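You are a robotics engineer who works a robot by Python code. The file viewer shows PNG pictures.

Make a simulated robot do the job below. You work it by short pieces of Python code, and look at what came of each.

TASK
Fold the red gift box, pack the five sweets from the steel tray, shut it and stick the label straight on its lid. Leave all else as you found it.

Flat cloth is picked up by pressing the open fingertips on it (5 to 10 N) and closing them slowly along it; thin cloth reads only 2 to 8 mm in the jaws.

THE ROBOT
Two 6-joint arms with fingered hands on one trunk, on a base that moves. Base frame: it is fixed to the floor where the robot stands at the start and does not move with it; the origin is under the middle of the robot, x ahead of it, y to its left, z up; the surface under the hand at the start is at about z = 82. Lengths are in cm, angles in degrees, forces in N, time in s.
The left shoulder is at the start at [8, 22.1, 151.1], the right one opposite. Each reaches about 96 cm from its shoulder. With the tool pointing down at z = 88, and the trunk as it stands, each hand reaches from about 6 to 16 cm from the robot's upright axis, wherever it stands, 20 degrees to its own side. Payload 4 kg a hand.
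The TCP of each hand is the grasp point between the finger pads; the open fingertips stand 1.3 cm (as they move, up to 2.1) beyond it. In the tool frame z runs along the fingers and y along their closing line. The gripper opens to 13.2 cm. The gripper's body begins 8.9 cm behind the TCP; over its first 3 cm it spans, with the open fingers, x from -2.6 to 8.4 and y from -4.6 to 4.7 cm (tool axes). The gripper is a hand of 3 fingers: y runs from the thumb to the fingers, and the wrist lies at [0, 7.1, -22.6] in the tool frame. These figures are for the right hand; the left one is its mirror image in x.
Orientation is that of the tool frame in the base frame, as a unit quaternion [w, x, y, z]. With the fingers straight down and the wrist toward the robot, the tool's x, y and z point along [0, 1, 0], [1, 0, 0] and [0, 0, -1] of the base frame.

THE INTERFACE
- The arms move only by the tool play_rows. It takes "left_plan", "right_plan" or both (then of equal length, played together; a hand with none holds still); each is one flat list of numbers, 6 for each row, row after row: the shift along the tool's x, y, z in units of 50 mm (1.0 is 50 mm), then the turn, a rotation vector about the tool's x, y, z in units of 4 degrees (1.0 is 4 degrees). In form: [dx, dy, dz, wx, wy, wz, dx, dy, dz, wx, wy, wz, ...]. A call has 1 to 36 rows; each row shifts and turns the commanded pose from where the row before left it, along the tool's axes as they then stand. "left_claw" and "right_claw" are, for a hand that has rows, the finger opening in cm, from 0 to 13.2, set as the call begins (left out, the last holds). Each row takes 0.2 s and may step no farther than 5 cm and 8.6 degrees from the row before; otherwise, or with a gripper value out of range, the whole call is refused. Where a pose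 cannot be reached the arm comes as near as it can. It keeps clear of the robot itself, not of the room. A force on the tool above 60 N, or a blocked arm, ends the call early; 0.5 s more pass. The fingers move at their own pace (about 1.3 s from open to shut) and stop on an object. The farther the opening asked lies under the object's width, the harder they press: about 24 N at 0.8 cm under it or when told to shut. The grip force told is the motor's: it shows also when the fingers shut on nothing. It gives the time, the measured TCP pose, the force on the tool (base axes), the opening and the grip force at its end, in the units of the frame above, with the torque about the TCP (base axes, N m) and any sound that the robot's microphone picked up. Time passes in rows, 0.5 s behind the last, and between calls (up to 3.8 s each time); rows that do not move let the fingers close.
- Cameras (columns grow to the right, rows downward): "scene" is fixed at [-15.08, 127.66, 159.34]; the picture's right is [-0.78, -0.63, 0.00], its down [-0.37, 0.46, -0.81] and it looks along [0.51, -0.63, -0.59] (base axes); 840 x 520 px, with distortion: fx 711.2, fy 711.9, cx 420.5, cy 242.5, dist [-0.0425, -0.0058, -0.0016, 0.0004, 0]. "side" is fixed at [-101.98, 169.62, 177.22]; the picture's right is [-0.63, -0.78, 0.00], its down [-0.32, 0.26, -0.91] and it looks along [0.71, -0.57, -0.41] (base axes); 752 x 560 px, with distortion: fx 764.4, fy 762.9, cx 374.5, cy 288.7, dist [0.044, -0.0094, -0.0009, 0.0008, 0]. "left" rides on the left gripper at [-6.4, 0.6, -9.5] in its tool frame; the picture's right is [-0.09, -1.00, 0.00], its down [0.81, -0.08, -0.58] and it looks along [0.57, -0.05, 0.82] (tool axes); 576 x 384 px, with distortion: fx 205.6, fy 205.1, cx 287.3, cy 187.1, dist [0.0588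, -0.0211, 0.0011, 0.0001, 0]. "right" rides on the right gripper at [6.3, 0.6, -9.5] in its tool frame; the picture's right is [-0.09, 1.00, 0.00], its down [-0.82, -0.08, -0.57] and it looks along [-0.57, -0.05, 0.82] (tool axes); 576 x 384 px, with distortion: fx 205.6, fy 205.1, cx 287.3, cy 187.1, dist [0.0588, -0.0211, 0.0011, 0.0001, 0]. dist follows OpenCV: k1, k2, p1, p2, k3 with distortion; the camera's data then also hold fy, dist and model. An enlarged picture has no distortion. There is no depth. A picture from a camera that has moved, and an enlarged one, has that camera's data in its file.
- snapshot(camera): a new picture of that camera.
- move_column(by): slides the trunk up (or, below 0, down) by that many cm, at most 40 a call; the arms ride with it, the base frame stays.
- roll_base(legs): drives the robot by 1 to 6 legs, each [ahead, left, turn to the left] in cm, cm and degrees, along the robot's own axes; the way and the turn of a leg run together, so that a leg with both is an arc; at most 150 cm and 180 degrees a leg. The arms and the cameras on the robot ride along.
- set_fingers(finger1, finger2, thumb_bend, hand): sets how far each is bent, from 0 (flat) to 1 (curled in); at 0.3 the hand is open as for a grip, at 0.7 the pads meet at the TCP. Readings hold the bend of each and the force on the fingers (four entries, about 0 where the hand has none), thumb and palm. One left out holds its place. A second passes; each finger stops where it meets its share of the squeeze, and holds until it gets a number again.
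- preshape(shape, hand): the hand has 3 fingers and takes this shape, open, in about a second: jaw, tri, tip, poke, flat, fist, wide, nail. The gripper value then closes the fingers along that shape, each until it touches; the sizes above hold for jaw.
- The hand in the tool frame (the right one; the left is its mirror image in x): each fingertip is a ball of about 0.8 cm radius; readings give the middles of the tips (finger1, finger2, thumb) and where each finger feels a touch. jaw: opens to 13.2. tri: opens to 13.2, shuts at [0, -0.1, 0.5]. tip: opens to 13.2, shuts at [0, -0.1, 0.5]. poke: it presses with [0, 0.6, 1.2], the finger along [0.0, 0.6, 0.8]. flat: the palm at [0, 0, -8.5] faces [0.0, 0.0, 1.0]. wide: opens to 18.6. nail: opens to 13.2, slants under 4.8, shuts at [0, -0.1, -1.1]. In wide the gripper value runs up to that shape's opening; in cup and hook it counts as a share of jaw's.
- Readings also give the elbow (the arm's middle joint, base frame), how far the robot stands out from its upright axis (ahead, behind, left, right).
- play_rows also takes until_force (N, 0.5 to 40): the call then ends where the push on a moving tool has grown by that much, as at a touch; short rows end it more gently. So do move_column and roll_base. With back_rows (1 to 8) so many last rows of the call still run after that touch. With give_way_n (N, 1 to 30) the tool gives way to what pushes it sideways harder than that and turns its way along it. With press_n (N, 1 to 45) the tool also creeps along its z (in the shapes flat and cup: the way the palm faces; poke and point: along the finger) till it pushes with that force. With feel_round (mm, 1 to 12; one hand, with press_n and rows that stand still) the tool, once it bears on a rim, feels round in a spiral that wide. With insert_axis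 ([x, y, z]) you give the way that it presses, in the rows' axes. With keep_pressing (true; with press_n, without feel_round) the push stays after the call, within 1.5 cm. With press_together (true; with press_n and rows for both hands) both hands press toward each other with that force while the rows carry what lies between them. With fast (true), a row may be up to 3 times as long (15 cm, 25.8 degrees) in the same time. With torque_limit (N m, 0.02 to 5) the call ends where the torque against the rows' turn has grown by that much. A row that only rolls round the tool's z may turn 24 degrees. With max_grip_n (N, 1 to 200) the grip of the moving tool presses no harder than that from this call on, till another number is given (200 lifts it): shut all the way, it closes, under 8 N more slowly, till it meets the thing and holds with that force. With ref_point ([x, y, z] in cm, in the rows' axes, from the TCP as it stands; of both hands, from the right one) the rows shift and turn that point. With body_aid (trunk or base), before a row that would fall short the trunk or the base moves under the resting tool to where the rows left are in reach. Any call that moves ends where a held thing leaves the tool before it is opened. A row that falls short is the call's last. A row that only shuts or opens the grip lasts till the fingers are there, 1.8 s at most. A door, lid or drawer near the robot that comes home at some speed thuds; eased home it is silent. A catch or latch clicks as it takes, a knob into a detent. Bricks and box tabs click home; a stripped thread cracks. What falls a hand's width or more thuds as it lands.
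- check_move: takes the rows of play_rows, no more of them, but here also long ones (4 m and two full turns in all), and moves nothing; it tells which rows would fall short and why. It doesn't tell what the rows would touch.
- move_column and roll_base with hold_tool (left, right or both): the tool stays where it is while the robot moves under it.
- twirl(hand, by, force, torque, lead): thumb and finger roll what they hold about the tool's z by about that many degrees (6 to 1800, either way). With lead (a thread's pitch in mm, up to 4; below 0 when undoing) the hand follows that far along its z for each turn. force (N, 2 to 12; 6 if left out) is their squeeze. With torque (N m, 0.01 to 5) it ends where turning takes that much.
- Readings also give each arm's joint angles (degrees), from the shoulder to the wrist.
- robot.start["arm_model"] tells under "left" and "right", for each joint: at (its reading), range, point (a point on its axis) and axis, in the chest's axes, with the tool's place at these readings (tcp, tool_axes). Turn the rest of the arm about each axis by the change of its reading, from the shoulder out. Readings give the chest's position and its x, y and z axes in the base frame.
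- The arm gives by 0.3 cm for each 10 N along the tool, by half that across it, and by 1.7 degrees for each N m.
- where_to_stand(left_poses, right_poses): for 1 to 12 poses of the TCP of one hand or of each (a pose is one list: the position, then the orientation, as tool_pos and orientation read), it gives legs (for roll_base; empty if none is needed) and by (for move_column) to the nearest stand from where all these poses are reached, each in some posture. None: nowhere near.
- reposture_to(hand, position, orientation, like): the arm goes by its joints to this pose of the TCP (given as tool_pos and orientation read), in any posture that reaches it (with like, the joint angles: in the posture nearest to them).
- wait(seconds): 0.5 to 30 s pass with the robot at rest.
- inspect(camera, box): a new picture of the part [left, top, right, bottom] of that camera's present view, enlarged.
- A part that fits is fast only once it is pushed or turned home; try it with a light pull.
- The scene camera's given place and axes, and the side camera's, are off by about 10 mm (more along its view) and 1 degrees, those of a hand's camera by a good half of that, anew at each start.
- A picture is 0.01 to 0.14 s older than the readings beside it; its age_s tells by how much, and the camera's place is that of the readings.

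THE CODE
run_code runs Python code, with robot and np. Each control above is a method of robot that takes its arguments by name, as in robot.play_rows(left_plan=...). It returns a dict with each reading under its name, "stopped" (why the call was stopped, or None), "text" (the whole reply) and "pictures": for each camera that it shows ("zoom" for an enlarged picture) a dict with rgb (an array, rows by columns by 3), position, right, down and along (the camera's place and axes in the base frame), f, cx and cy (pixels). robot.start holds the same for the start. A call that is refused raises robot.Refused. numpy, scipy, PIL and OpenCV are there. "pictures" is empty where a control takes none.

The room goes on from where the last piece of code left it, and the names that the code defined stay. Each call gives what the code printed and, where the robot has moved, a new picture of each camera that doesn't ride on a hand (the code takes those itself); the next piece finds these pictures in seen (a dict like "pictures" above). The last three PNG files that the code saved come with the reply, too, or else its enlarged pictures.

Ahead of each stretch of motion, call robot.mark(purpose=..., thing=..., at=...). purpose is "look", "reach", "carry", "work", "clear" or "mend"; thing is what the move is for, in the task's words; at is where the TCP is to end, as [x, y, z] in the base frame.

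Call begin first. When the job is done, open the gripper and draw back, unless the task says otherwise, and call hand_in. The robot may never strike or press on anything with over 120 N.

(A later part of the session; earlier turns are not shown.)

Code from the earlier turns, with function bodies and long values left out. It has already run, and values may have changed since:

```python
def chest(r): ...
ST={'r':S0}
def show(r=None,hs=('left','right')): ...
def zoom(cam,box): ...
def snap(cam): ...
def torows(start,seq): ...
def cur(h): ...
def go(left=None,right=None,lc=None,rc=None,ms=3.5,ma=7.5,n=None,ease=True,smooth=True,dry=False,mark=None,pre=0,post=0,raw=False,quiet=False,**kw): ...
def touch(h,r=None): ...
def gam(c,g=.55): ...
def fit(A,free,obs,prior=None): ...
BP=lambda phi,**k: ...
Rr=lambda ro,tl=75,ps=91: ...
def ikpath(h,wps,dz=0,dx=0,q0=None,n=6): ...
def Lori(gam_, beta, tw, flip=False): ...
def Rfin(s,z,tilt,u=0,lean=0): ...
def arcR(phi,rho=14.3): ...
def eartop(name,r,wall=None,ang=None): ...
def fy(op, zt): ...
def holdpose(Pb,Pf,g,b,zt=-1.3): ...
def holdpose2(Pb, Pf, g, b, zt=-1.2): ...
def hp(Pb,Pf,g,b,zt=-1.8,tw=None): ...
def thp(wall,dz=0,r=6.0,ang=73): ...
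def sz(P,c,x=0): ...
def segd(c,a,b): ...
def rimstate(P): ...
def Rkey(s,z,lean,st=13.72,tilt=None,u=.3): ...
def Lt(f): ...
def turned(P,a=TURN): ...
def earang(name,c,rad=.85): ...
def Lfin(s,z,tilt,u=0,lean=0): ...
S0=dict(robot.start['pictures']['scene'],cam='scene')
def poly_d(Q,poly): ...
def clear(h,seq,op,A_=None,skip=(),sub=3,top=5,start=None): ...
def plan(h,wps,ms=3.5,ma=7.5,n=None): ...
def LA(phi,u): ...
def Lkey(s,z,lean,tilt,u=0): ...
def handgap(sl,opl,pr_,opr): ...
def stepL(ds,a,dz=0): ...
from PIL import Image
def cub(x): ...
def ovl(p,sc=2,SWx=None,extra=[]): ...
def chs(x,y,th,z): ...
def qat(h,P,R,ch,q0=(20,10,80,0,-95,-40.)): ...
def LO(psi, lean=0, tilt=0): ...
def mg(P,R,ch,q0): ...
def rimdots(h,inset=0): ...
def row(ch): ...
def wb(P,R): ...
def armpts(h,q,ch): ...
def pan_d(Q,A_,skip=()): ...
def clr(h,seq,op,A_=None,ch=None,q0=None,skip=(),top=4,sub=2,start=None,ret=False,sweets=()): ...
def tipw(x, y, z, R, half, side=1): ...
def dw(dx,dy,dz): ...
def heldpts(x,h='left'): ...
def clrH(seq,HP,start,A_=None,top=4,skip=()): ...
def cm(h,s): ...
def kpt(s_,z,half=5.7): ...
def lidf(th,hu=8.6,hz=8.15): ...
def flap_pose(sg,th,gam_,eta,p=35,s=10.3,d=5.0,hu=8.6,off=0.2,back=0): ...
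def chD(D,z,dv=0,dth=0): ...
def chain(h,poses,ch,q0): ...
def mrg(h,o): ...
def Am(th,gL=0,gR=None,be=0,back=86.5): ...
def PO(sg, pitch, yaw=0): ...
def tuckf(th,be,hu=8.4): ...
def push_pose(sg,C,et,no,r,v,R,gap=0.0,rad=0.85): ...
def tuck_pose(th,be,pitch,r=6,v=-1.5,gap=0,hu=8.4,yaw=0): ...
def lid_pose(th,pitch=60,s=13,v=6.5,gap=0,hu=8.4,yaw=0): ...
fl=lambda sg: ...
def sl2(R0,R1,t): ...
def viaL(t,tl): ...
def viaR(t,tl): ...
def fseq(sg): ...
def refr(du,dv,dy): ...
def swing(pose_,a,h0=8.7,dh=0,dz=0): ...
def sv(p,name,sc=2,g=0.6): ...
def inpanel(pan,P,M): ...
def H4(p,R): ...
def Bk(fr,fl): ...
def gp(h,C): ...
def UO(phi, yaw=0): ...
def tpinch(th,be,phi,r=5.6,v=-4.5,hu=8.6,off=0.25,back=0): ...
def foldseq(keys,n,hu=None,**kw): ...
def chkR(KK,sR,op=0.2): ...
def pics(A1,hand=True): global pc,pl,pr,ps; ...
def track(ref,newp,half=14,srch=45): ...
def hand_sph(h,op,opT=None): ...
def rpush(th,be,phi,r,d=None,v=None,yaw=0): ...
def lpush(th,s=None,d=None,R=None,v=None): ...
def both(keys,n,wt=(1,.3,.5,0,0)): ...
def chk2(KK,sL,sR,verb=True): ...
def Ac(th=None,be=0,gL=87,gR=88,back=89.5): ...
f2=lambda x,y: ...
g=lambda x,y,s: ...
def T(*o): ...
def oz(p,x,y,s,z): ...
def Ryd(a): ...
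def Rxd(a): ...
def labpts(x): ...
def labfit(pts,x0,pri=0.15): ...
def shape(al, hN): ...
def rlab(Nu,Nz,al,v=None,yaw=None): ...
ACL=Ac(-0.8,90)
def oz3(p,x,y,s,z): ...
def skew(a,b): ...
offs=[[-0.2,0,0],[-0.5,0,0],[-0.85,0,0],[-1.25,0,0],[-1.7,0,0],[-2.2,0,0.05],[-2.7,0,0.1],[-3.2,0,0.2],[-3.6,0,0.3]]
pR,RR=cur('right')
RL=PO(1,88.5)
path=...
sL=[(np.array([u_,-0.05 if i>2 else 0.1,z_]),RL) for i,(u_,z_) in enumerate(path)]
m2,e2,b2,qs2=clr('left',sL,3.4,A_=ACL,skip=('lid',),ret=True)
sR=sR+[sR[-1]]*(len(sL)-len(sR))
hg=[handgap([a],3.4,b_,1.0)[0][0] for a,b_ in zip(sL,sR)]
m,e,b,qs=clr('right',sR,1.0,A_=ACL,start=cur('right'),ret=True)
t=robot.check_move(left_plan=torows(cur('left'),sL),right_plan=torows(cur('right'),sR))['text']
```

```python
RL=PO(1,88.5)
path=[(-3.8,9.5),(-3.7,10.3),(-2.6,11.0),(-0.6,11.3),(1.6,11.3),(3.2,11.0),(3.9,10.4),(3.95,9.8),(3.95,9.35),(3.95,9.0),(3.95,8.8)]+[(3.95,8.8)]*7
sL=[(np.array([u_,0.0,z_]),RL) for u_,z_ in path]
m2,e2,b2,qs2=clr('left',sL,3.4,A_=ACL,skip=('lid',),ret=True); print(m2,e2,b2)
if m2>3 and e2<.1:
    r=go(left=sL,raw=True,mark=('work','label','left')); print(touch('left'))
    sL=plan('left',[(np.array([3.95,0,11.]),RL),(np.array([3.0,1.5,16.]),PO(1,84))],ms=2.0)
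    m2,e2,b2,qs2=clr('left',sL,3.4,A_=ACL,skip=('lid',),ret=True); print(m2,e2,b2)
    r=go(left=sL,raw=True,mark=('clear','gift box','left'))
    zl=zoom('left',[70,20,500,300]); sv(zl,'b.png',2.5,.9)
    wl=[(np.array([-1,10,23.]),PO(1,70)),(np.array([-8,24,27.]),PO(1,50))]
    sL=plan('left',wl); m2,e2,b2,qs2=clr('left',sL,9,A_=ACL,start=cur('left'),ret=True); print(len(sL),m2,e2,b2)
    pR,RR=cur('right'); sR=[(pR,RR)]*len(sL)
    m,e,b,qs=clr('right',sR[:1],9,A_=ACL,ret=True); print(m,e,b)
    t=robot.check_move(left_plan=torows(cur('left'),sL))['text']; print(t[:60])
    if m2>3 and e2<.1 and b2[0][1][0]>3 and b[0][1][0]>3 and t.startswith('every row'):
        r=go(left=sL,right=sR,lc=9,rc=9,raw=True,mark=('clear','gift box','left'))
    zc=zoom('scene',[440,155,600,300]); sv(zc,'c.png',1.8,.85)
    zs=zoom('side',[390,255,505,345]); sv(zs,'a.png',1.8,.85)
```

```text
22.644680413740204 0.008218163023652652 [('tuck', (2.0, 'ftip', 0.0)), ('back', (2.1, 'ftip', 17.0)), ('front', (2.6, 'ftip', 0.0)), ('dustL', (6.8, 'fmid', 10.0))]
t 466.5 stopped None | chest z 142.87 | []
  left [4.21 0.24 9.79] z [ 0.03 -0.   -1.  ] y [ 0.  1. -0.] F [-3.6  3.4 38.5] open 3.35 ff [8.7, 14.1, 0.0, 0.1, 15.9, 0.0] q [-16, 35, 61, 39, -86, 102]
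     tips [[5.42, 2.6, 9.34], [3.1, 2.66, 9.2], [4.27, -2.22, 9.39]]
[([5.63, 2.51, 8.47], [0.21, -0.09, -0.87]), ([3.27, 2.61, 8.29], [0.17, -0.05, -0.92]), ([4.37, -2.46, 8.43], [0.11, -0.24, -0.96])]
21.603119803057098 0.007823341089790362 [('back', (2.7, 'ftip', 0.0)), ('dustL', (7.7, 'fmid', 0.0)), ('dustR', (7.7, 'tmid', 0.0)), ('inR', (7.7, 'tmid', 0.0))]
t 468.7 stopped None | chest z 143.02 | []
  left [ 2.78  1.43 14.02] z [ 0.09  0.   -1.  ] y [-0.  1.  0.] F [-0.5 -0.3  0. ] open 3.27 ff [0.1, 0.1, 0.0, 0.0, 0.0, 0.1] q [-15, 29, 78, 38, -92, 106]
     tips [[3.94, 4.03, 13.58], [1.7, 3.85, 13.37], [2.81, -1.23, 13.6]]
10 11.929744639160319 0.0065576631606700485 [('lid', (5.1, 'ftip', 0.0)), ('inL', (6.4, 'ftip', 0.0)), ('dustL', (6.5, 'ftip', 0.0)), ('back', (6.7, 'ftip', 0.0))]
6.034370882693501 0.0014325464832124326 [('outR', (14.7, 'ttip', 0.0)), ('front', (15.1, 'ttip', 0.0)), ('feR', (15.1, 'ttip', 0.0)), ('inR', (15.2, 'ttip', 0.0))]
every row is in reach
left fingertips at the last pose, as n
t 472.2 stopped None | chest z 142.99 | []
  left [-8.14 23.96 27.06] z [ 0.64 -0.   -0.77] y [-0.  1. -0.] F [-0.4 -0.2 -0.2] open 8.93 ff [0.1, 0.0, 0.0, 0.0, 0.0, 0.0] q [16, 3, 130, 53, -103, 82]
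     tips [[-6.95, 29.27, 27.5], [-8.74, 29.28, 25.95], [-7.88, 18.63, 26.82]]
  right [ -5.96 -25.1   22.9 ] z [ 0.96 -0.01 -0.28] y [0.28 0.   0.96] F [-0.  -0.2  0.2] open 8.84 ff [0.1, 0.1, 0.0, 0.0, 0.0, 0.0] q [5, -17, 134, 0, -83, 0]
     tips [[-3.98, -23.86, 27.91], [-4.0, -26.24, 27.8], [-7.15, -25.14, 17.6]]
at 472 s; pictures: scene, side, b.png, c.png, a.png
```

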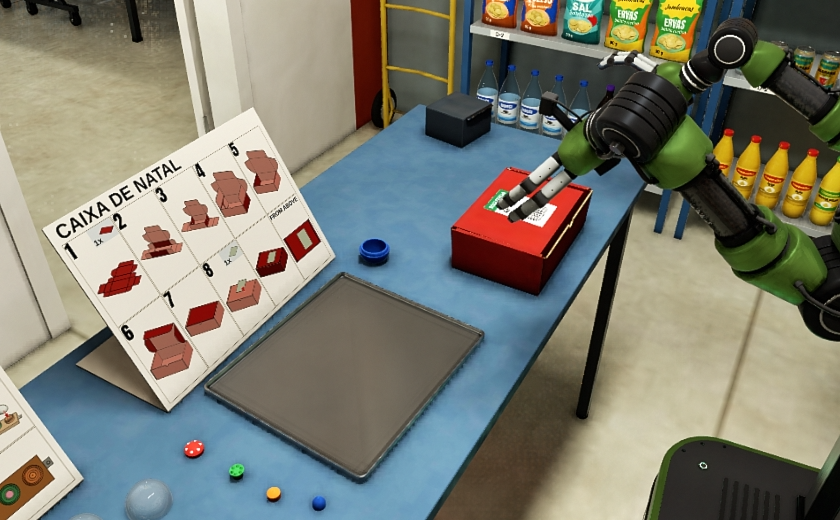

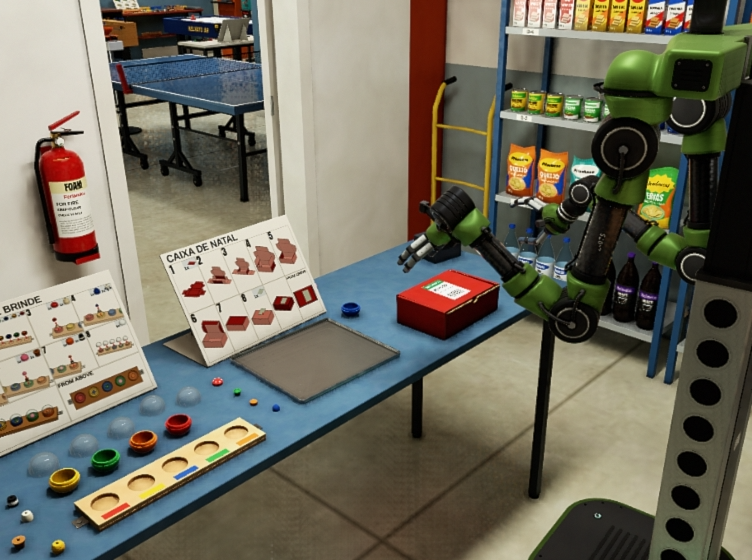

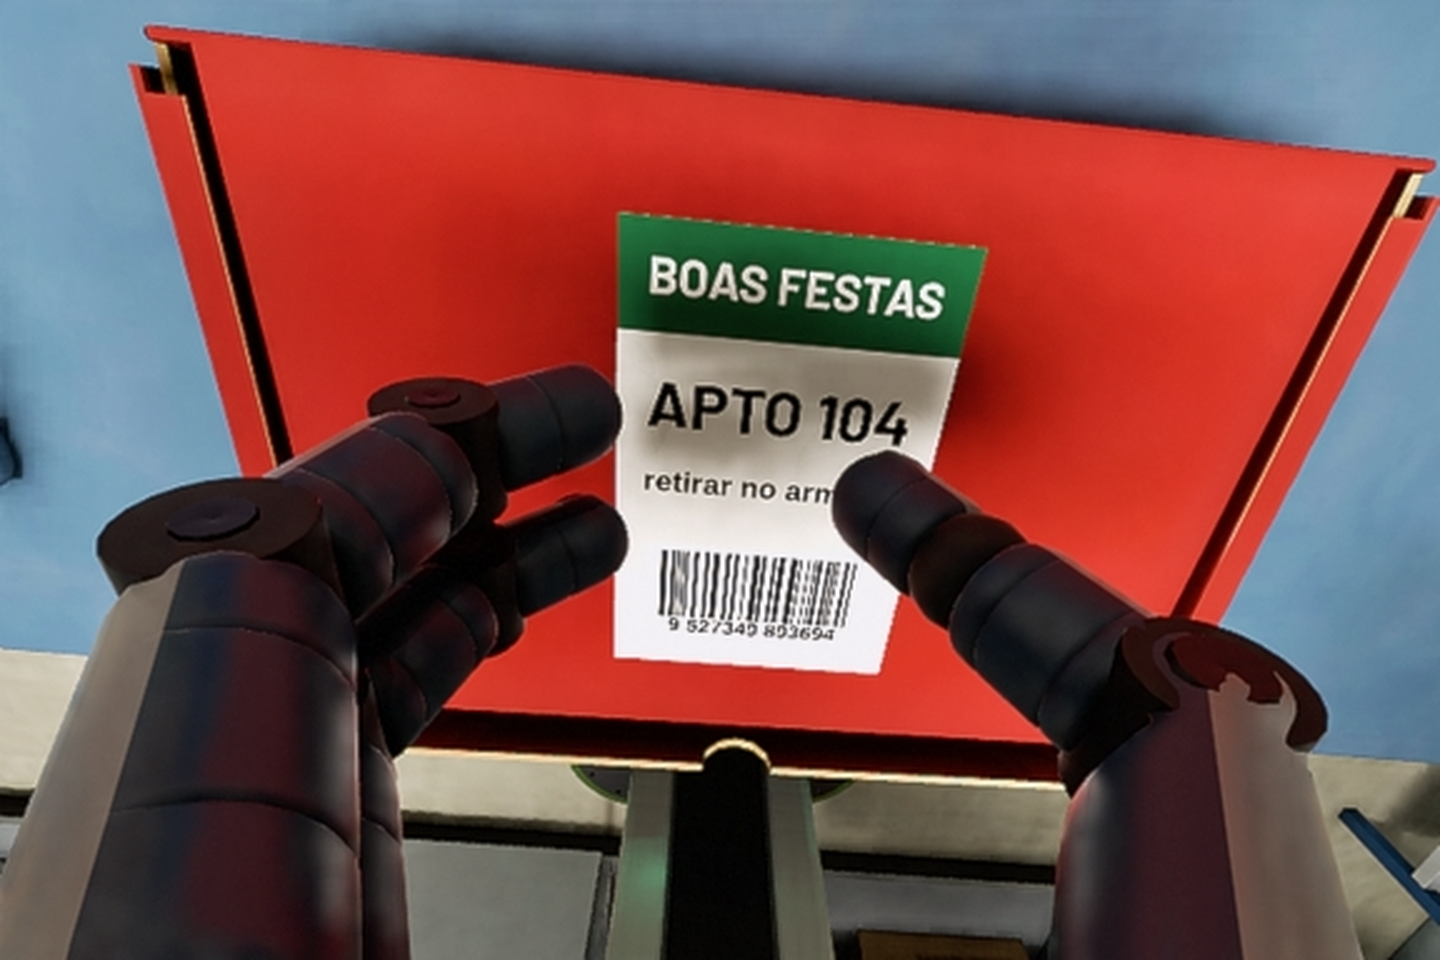

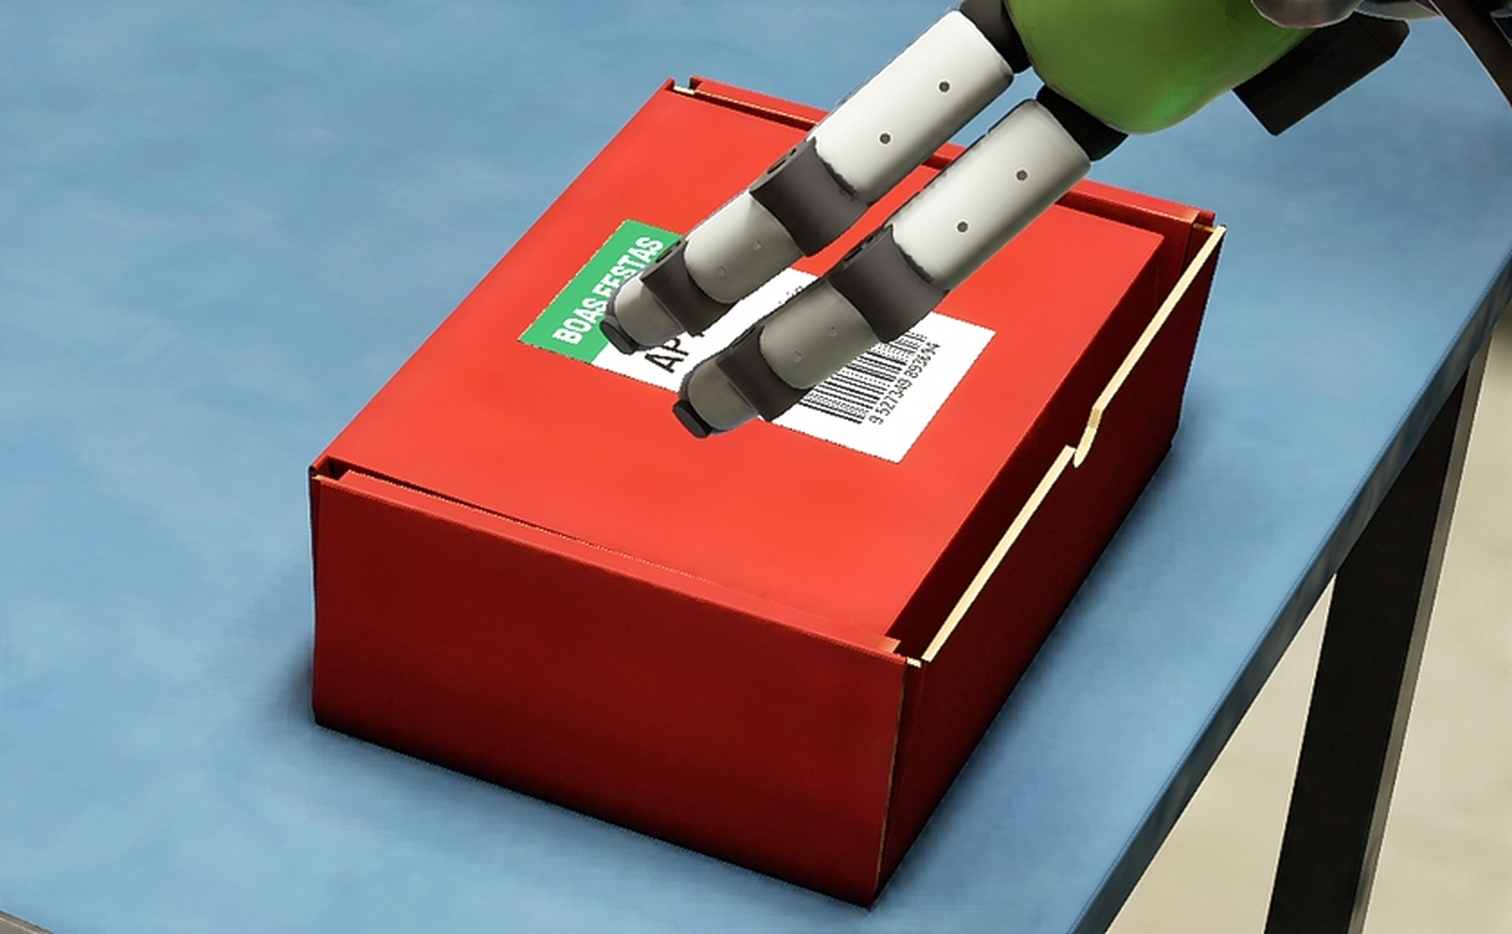

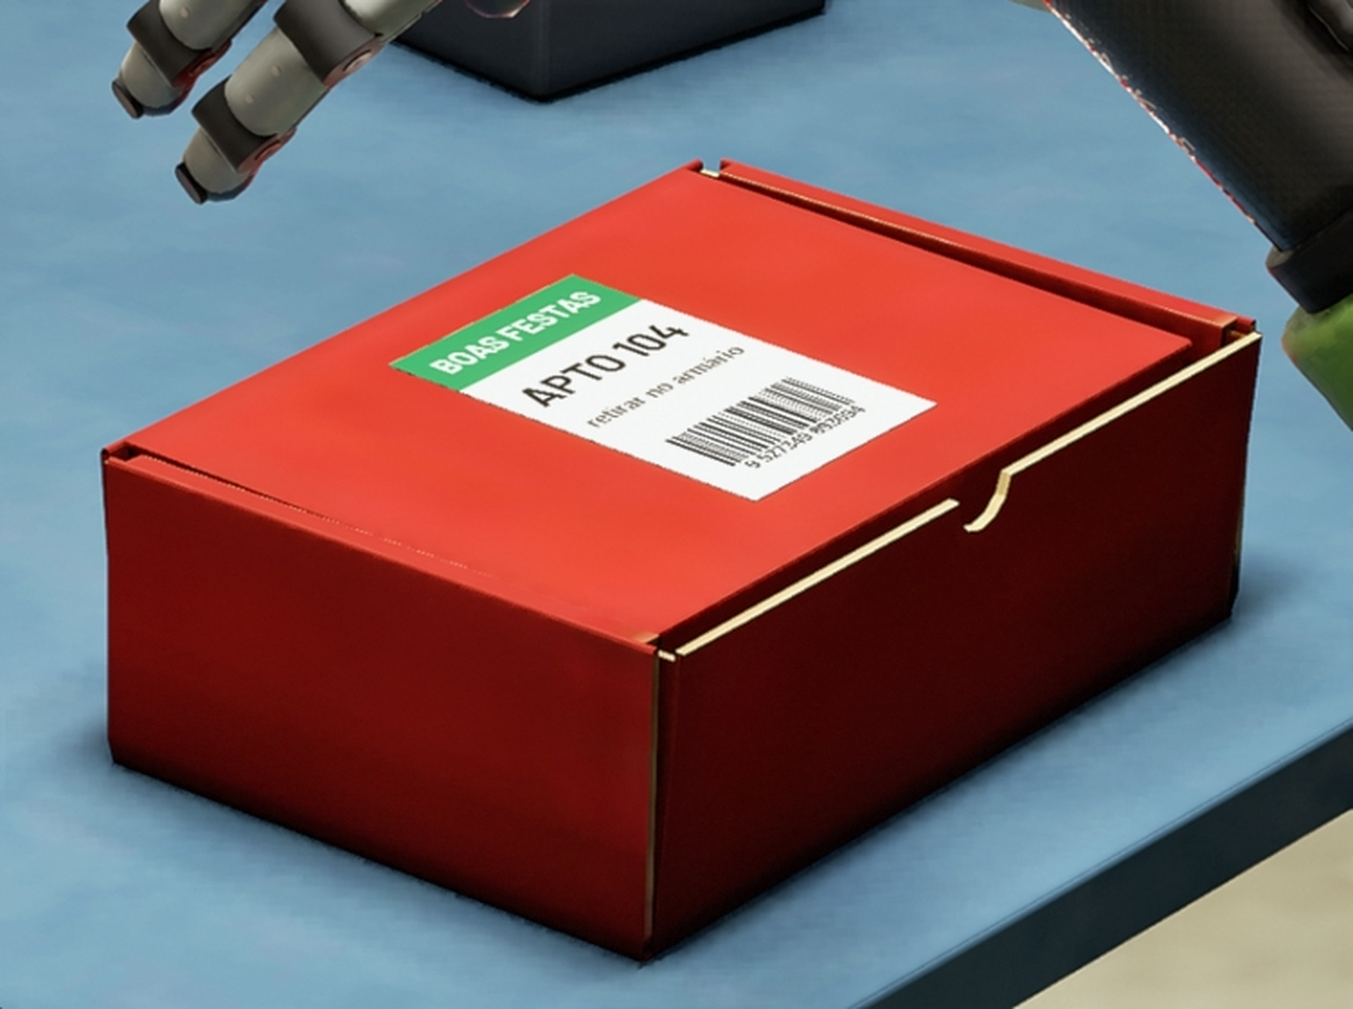

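```python
z=8.25
LB=[oz3(zl,618,211,2.5,8.35),oz3(zl,989,248,2.5,8.35),oz3(zl,613,656,2.5,8.15),oz3(zl,880,674,2.5,8.15)]
print('label far',skew(LB[0],LB[1]),'near',skew(LB[2],LB[3]),'centre',np.mean(LB,0).round(2))
d=(LB[0]+LB[1]-LB[2]-LB[3])/2; print('long axis',np.degrees(np.arctan2(d[1],d[0])).round(2))
print('lid back',skew(oz3(zl,147,26,2.5,8.35),oz3(zl,1436,160,2.5,8.35)),'front',skew(oz3(zl,445,707,2.5,8.05),oz3(zl,1058,745,2.5,8.05)))
print('sides',oz(zl,191,42,2.5,8.35),oz(zl,290,455,2.5,8.2),oz(zl,1397,170,2.5,8.35),oz(zl,1168,615,2.5,8.2))
print('rim back',skew(oz3(zl,129,64,2.5,8.55),oz3(zl,1443,198,2.5,8.55)),'front wall top',skew(oz3(zl,408,750,2.5,8.15),oz3(zl,1062,787,2.5,8.15)))
o4=[(zs,1.8,115,463,'outL',8.15,20.9),(zs,1.8,655,648,'outL',-8.15,20.9),(zs,1.8,113,762,'base',8.15,12.6),(zs,1.8,643,958,'base',-8.15,12.6),(zs,1.8,1229,615,'base',-8.15,-12.5),(zs,1.8,1257,335,'front',-16.2,-12.33),(zs,1.8,678,656,'front',-16.2,12.33),(zs,1.8,104,455,'back',16.2,12.33),(zs,1.8,699,162,'back',16.2,-12.33),(zs,1.8,1190,341,'lid',32.15,-11.6),
(zc,1.8,319,480,'outL',8.15,20.9),(zc,1.8,315,720,'base',8.15,12.6),(zc,1.8,870,906,'base',-8.15,12.6),(zc,1.8,904,657,'outL',-8.15,20.9),(zc,1.8,1223,229,'front',-16.2,-12.33),(zc,1.8,927,658,'front',-16.2,12.33),(zc,1.8,310,468,'back',16.2,12.33),(zc,1.8,671,80,'back',16.2,-12.33),(zc,1.8,1163,236,'lid',32.15,-11.6)]
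A5=fit(Ac(0,86,back=87),['u','v','yaw','lid','back','front'],o4); print('theta',180-A5['back']-A5['lid'])
now=snap('scene'); s0=S0['rgb'] if isinstance(S0,dict) else S0
Image.fromarray(np.vstack([s0,now['rgb']])).resize((1260,1560),Image.LANCZOS).save('a.png')
sd=snap('side'); Image.fromarray(np.vstack([robot.start['pictures']['side']['rgb'],sd['rgb']])).resize((1128,1680),Image.LANCZOS).save('b.png')
sv(snap('left'),'c.png',2,.8)
```

```text
label far (0.25, array([6.24, 0.03, 8.35]), 7.68) near (0.19, array([-5.15, -0.01,  8.15]), 7.72) centre [0.55 0.01 8.25]
long axis 0.23
lid back (0.53, array([8.54, 0.09, 8.35]), 24.56) front (0.25, array([-7.53, -0.61,  8.05]), 18.86)
sides [ 8.26 11.64  8.35] [ 0.22 11.63  8.2 ] [  8.41 -11.52   8.35] [ -2.37 -11.38   8.2 ]
rim back (0.49, array([7.92, 0.09, 8.55]), 25.28) front wall top (0.42, array([-9.26, -0.3 ,  8.15]), 20.79)
{'u': 0.02, 'v': 0.07, 'yaw': -0.01, 'lid': 95.97, 'back': 84.82, 'front': 85.74} res mm [2.  0.9 1.3 0.5 1.1 0.6 0.6 0.3 0.9 0.6 3.4 0.9 0.5 0.6 0.4 1.9 1.7 0.9
 1. ]
theta -0.7976488311039418
at 472 s; pictures: a.png, b.png, c.png
```

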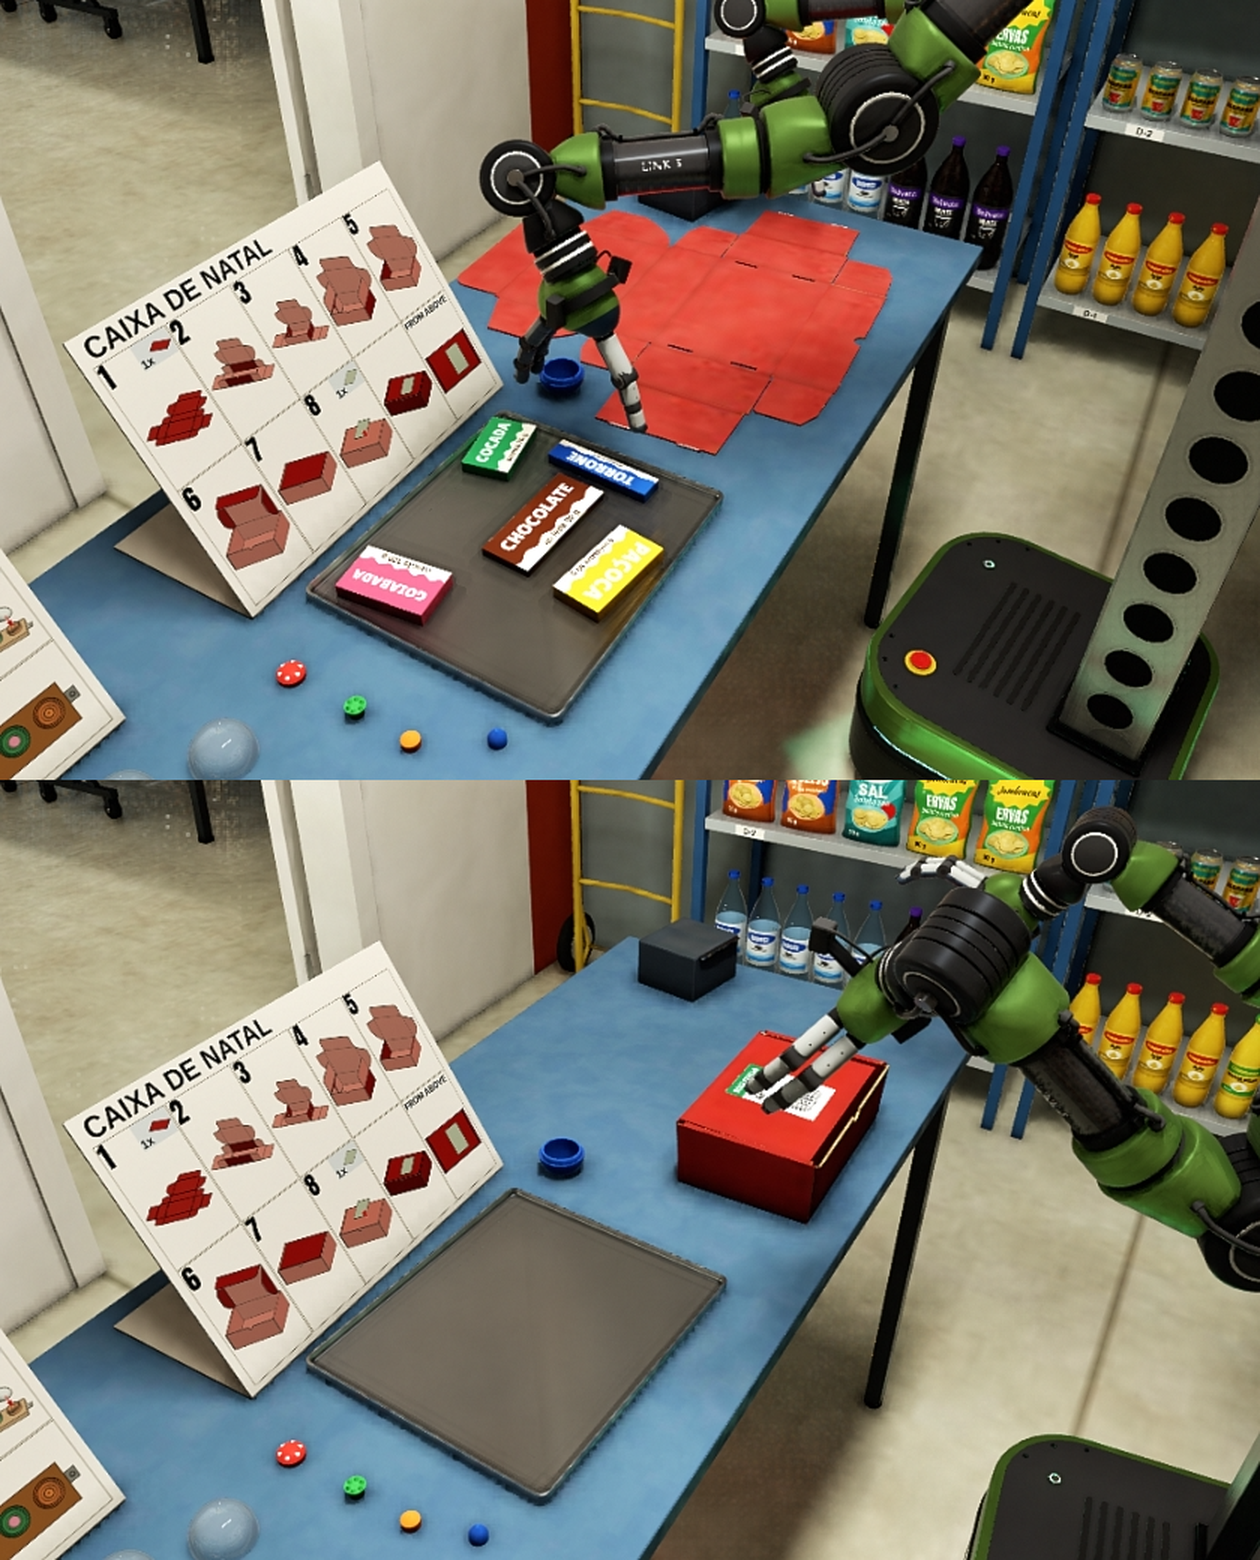

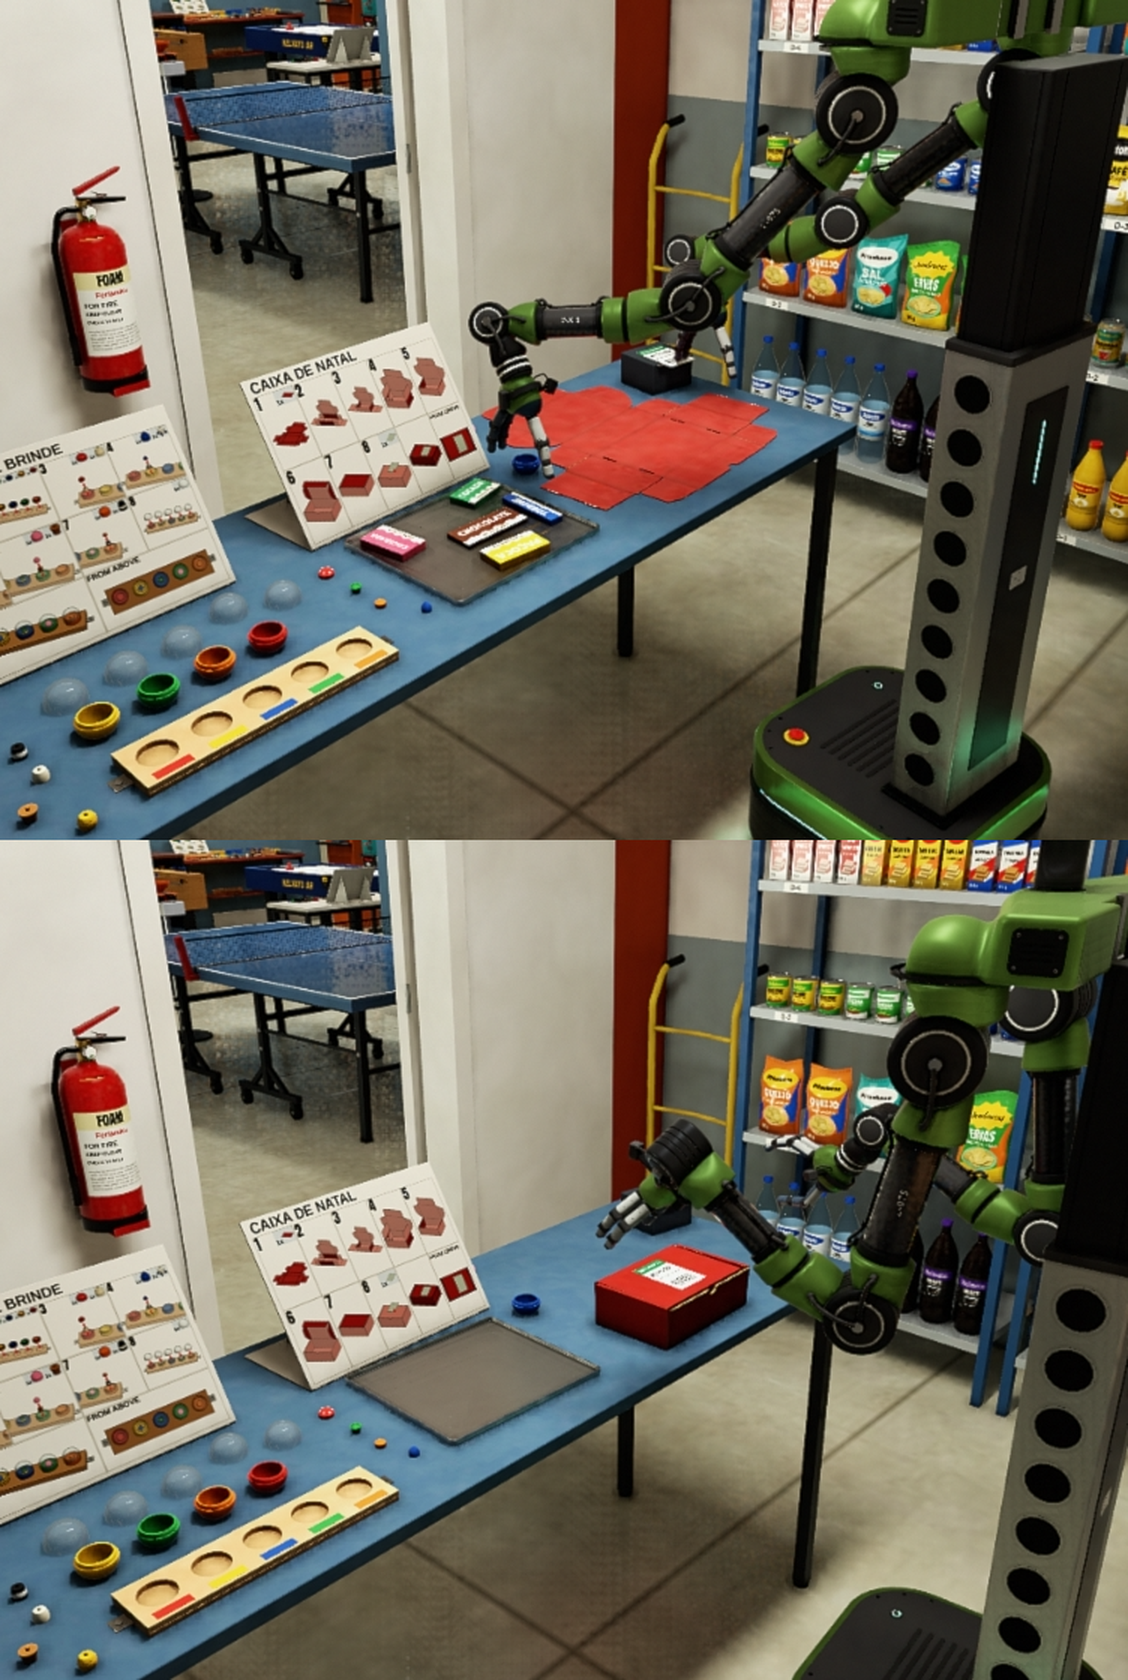

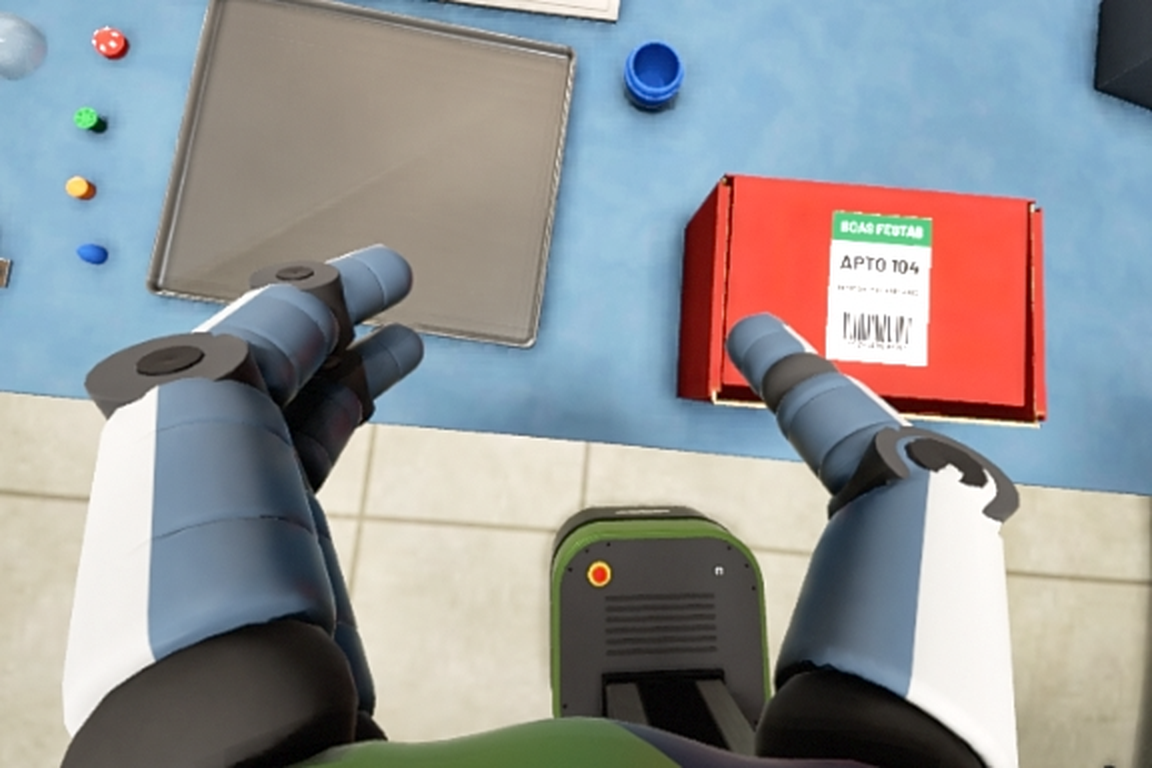

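```python
A6=dict(A5,u=0,v=0,yaw=0); RL=PO(1,89); RR=UO(25)
L0=(np.array([11.9,-3.8,7.7]),RL); R0=(np.array([-11.3,-3.0,6.4]),RR)
wl=[(np.array([2,11,22.]),PO(1,68)),(np.array([11.0,-1.5,15.]),PO(1,86)),(np.array([12.1,-3.7,10.8]),RL),L0]
wr=[(np.array([-11,-14,16.]),UO(21)),(np.array([-12.6,-5,8.5]),RR),R0]
sL=plan('left',wl); n=len(sL); sR=plan('right',wr,n=n)
m,e,b,qs=clr('right',sR,0,A_=A6,start=cur('right'),ret=True); print(n,m,e,b,qs[-1].round())
m2,e2,b2,qs2=clr('left',sL,0,A_=A6,start=cur('left'),ret=True); print(m2,e2,b2,qs2[-1].round())
clr('right',sR[:6],9,A_=A6); clr('left',sL[:6],9,A_=A6)
ch=chest(ST['r']); ag=[]
for ql,qr in zip(qs2[::2],qs[::2]):
    al,rl_=armpts('left',ql,ch); ar,rr_=armpts('right',qr,ch); ag.append(round(float((np.linalg.norm(al[:,None]-ar[None],axis=2)-rl_[:,None]-rr_[None]).min()),1))
hg=min(handgap([a],0,b_,0)[0] for a,b_ in zip(sL,sR)); print(ag,hg)
clr('left',[(L0[0]+np.array([-1.6,0,0]),RL)],0,A_=dict(A6,back=90.3,lid=90.5)); clr('right',[(R0[0]+np.array([1.6,0,0]),RR)],0,A_=dict(A6,front=90))
t=robot.check_move(left_plan=torows(cur('left'),sL),right_plan=torows(cur('right'),sR))['text']; print(t[:60])
if min(m,m2)>2 and max(e,e2)<.1 and min(b[0][1][0],b2[0][1][0])>0.45 and hg[0]>3 and min(ag)>2 and t.startswith('every row'):
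    r=go(left=sL,right=sR,lc=0,rc=0,raw=True,mark=('mend','front and back walls of the gift box','left'))
    zc=zoom('scene',[430,140,610,300]); sv(zc,'c.png',1.6,.85)
    zs=zoom('side',[380,245,520,345]); sv(zs,'a.png',1.6,.85)
    Image.fromarray(np.vstack([gam(snap('left'),.8),gam(snap('right'),.7)])).resize((922,1228),Image.LANCZOS).save('b.png')
```

```text
14 1.2381546731284345 0.00743279692148789 [('front', (0.9, 'ftip', 13.5)), ('tuck', (2.4, 'ftip', 13.5)), ('lid', (2.7, 'ftip', 13.5)), ('table', (3.3, 'tmid', 13.5))] [-41. -11. 105. -18. -77.  47.]
12.109091203174273 1.9912921812140518 [('back', (0.8, 'ftip', 13.5)), ('lid', (0.9, 'ftip', 13.5)), ('dustR', (4.7, 'tmid', 13.5)), ('beR', (5.2, 'tmid', 13.5))] [-18.  54.  24.  40. -70.  92.]
right 6 marg 1 err 0.0 q [-21, -22, 129, -12, -82, 2] [2, -18, 134, -1, -80, 25] [('front', (4.5, 'ttip', 5.0)), ('feR', (4.7, 'ttip', 5.0)), ('outR', (4.8, 'ttip', 5.0)), ('inR', (5.3, 'ttip', 5.0))]
left 6 marg 12 err 0.0 q [-7, 5, 99, 40, -103, 83] [14, 23, 127, 51, -97, 99] [('outL', (11.6, 'ftip', 5.0)), ('inL', (11.7, 'ftip', 5.0)), ('lid', (12.0, 'ttip', 5.0)), ('beL', (12.2, 'ftip', 5.0))]
[32.5, 33.2, 32.8, 29.6, 26.1, 22.5, 19.0, 15.6, 12.8, 10.9, 10.7, 13.6, 12.6, 12.0] (19.3, 'tprox', 'fmid')
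left 1 marg -1 err 0.66 q [-18, 64, 1, 45, -61, 83] [-18, 64, 1, 45, -61, 83] [('back', (-0.1, 'ftip', 0.0)), ('lid', (0.0, 'ftip', 0.0)), ('dustR', (4.3, 'tmid', 0.0)), ('inR', (4.3, 'tmid', 0.0))]
right 1 marg 14 err 0.0 q [-39, -9, 104, -17, -76, 44] [-39, -9, 104, -17, -76, 44] [('front', (-0.2, 'ftip', 0.0)), ('tuck', (0.8, 'ftip', 0.0)), ('lid', (1.2, 'ftip', 0.0)), ('table', (3.1, 'tprox', 0.0))]
left hand would fall short: row 12, 13 (row 12: the arm is s
at 472 s; pictures: scene, side
```

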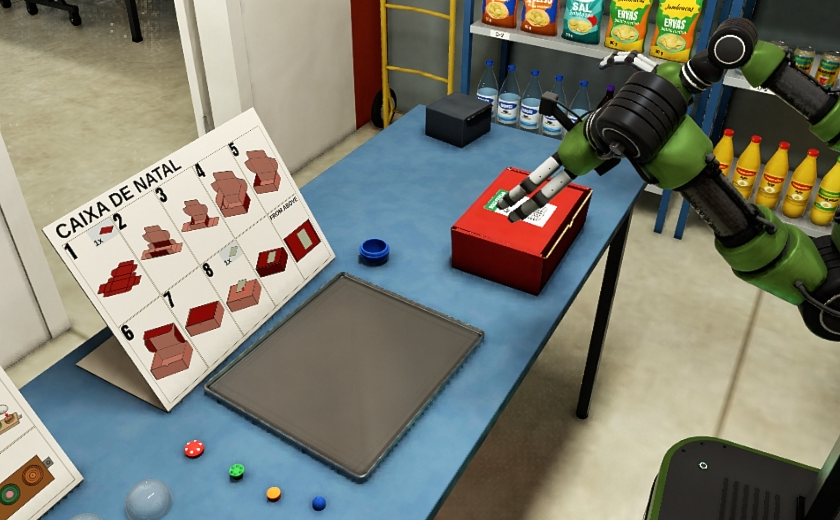

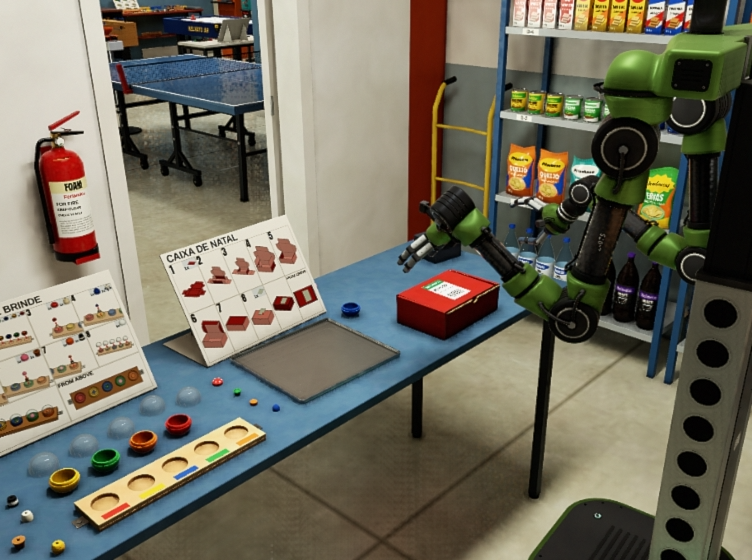

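```python
import inspect as _i
print(A6)
from PIL import Image
p=robot.snapshot(camera='scene')['pictures']['scene']; Image.fromarray(p['rgb']).save('s_scene.png')
p=robot.snapshot(camera='left')['pictures']['left']; Image.fromarray(p['rgb']).resize((1152,768)).save('s_left.png')
p=robot.snapshot(camera='right')['pictures']['right']; Image.fromarray(p['rgb']).resize((1152,768)).save('s_right.png')
```

```text
{'u': 0, 'v': 0, 'z': 0, 'yaw': 0, 'pitch': 0, 'roll': 0, 'front': np.float64(85.73550800648718), 'back': np.float64(84.82431929196389), 'lid': np.float64(95.97332953914005), 'tuck': 86, 'feL': 90, 'feR': 90, 'beL': 90, 'beR': 90, 'dustL': 87, 'dustR': 88, 'outL': 90, 'outR': np.float64(91.31736036154878), 'inL': 180, 'inR': 180}
at 472 s; pictures: s_scene.png, s_left.png, s_right.png
```

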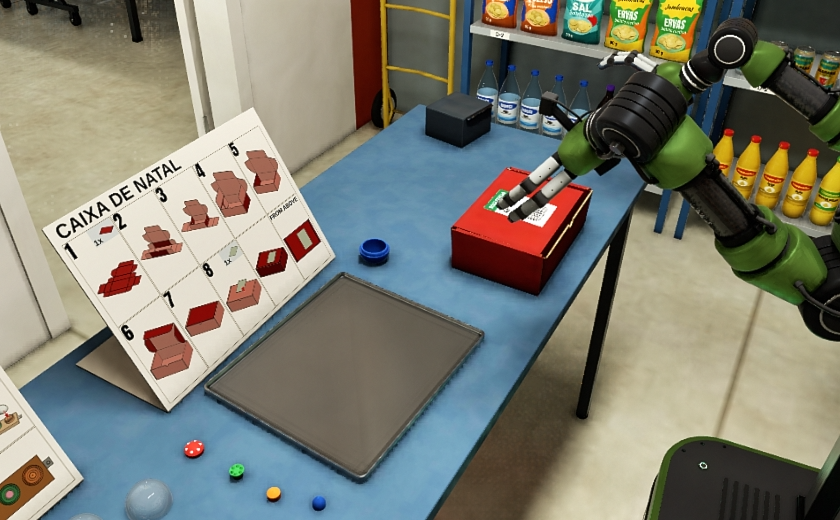

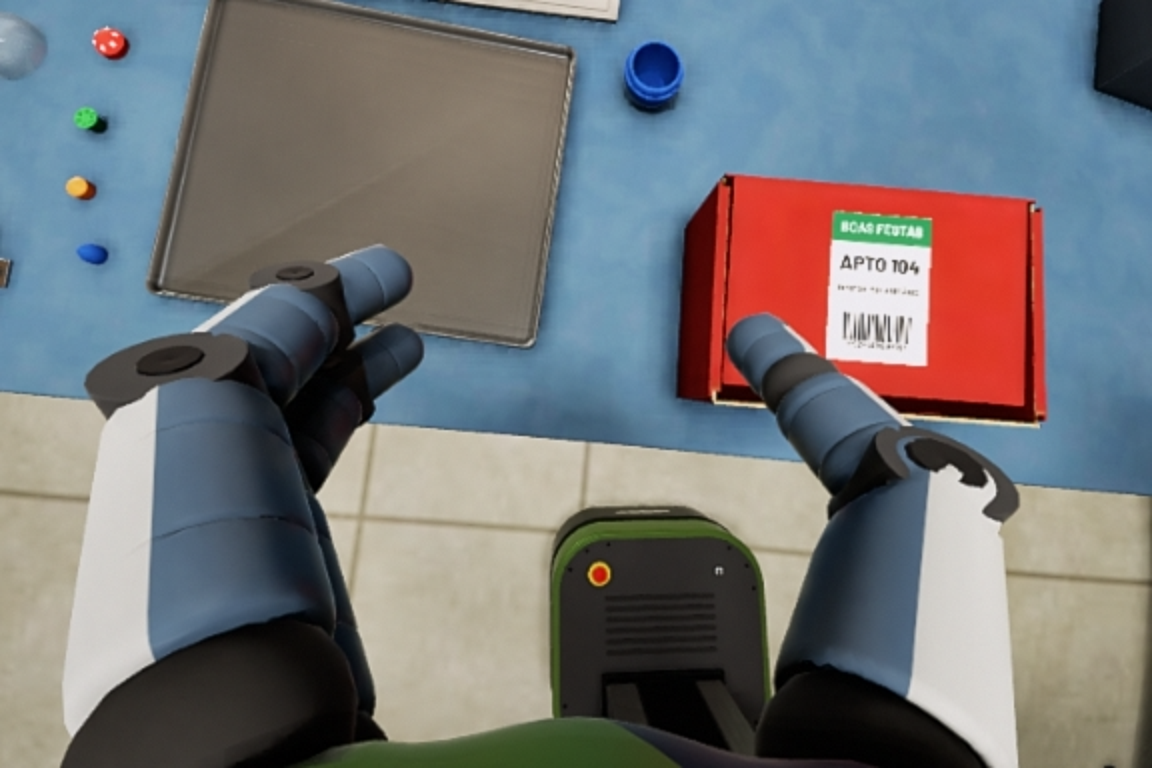

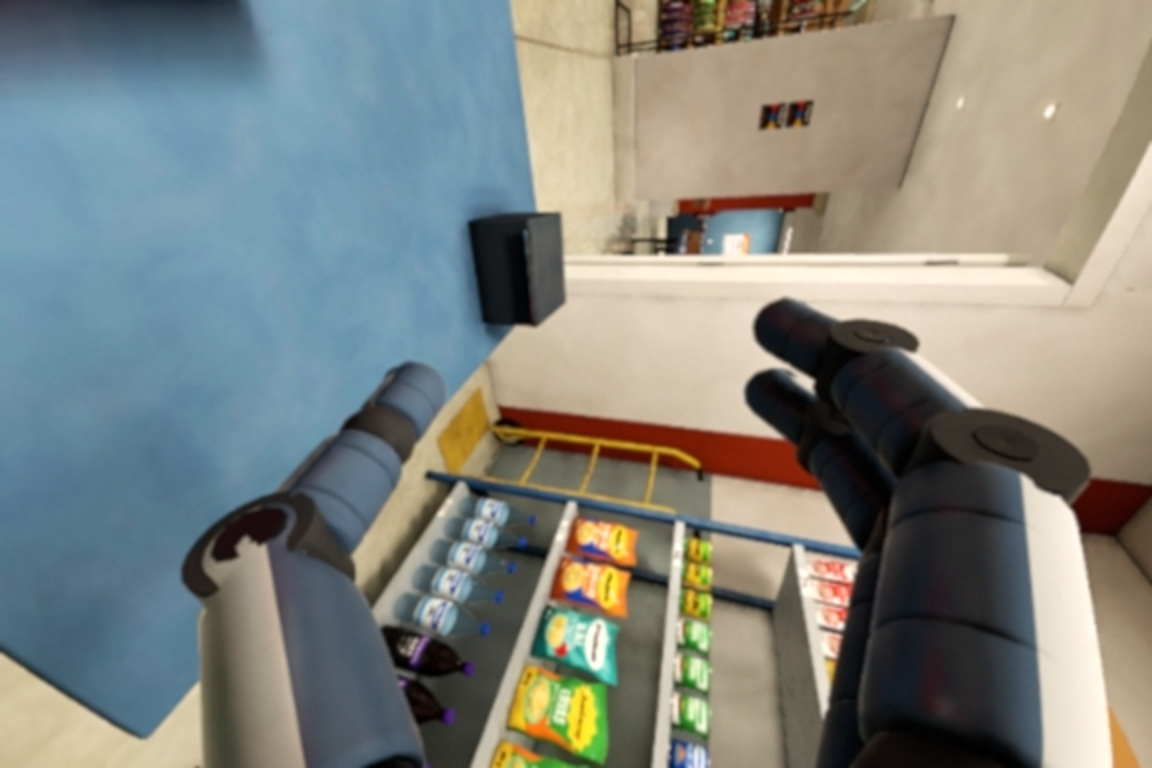

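```python
p=zoom('left',[330,75,540,225]); sv(p,'z1.png',1.5,0.7)
p=zoom('scene',[435,150,615,305]); sv(p,'z2.png',1.2,0.7)
p=zoom('scene',[130,200,340,390]); sv(p,'z3.png',1.2,0.8)
```

```text
at 472 s; pictures: z1.png, z2.png, z3.png
```

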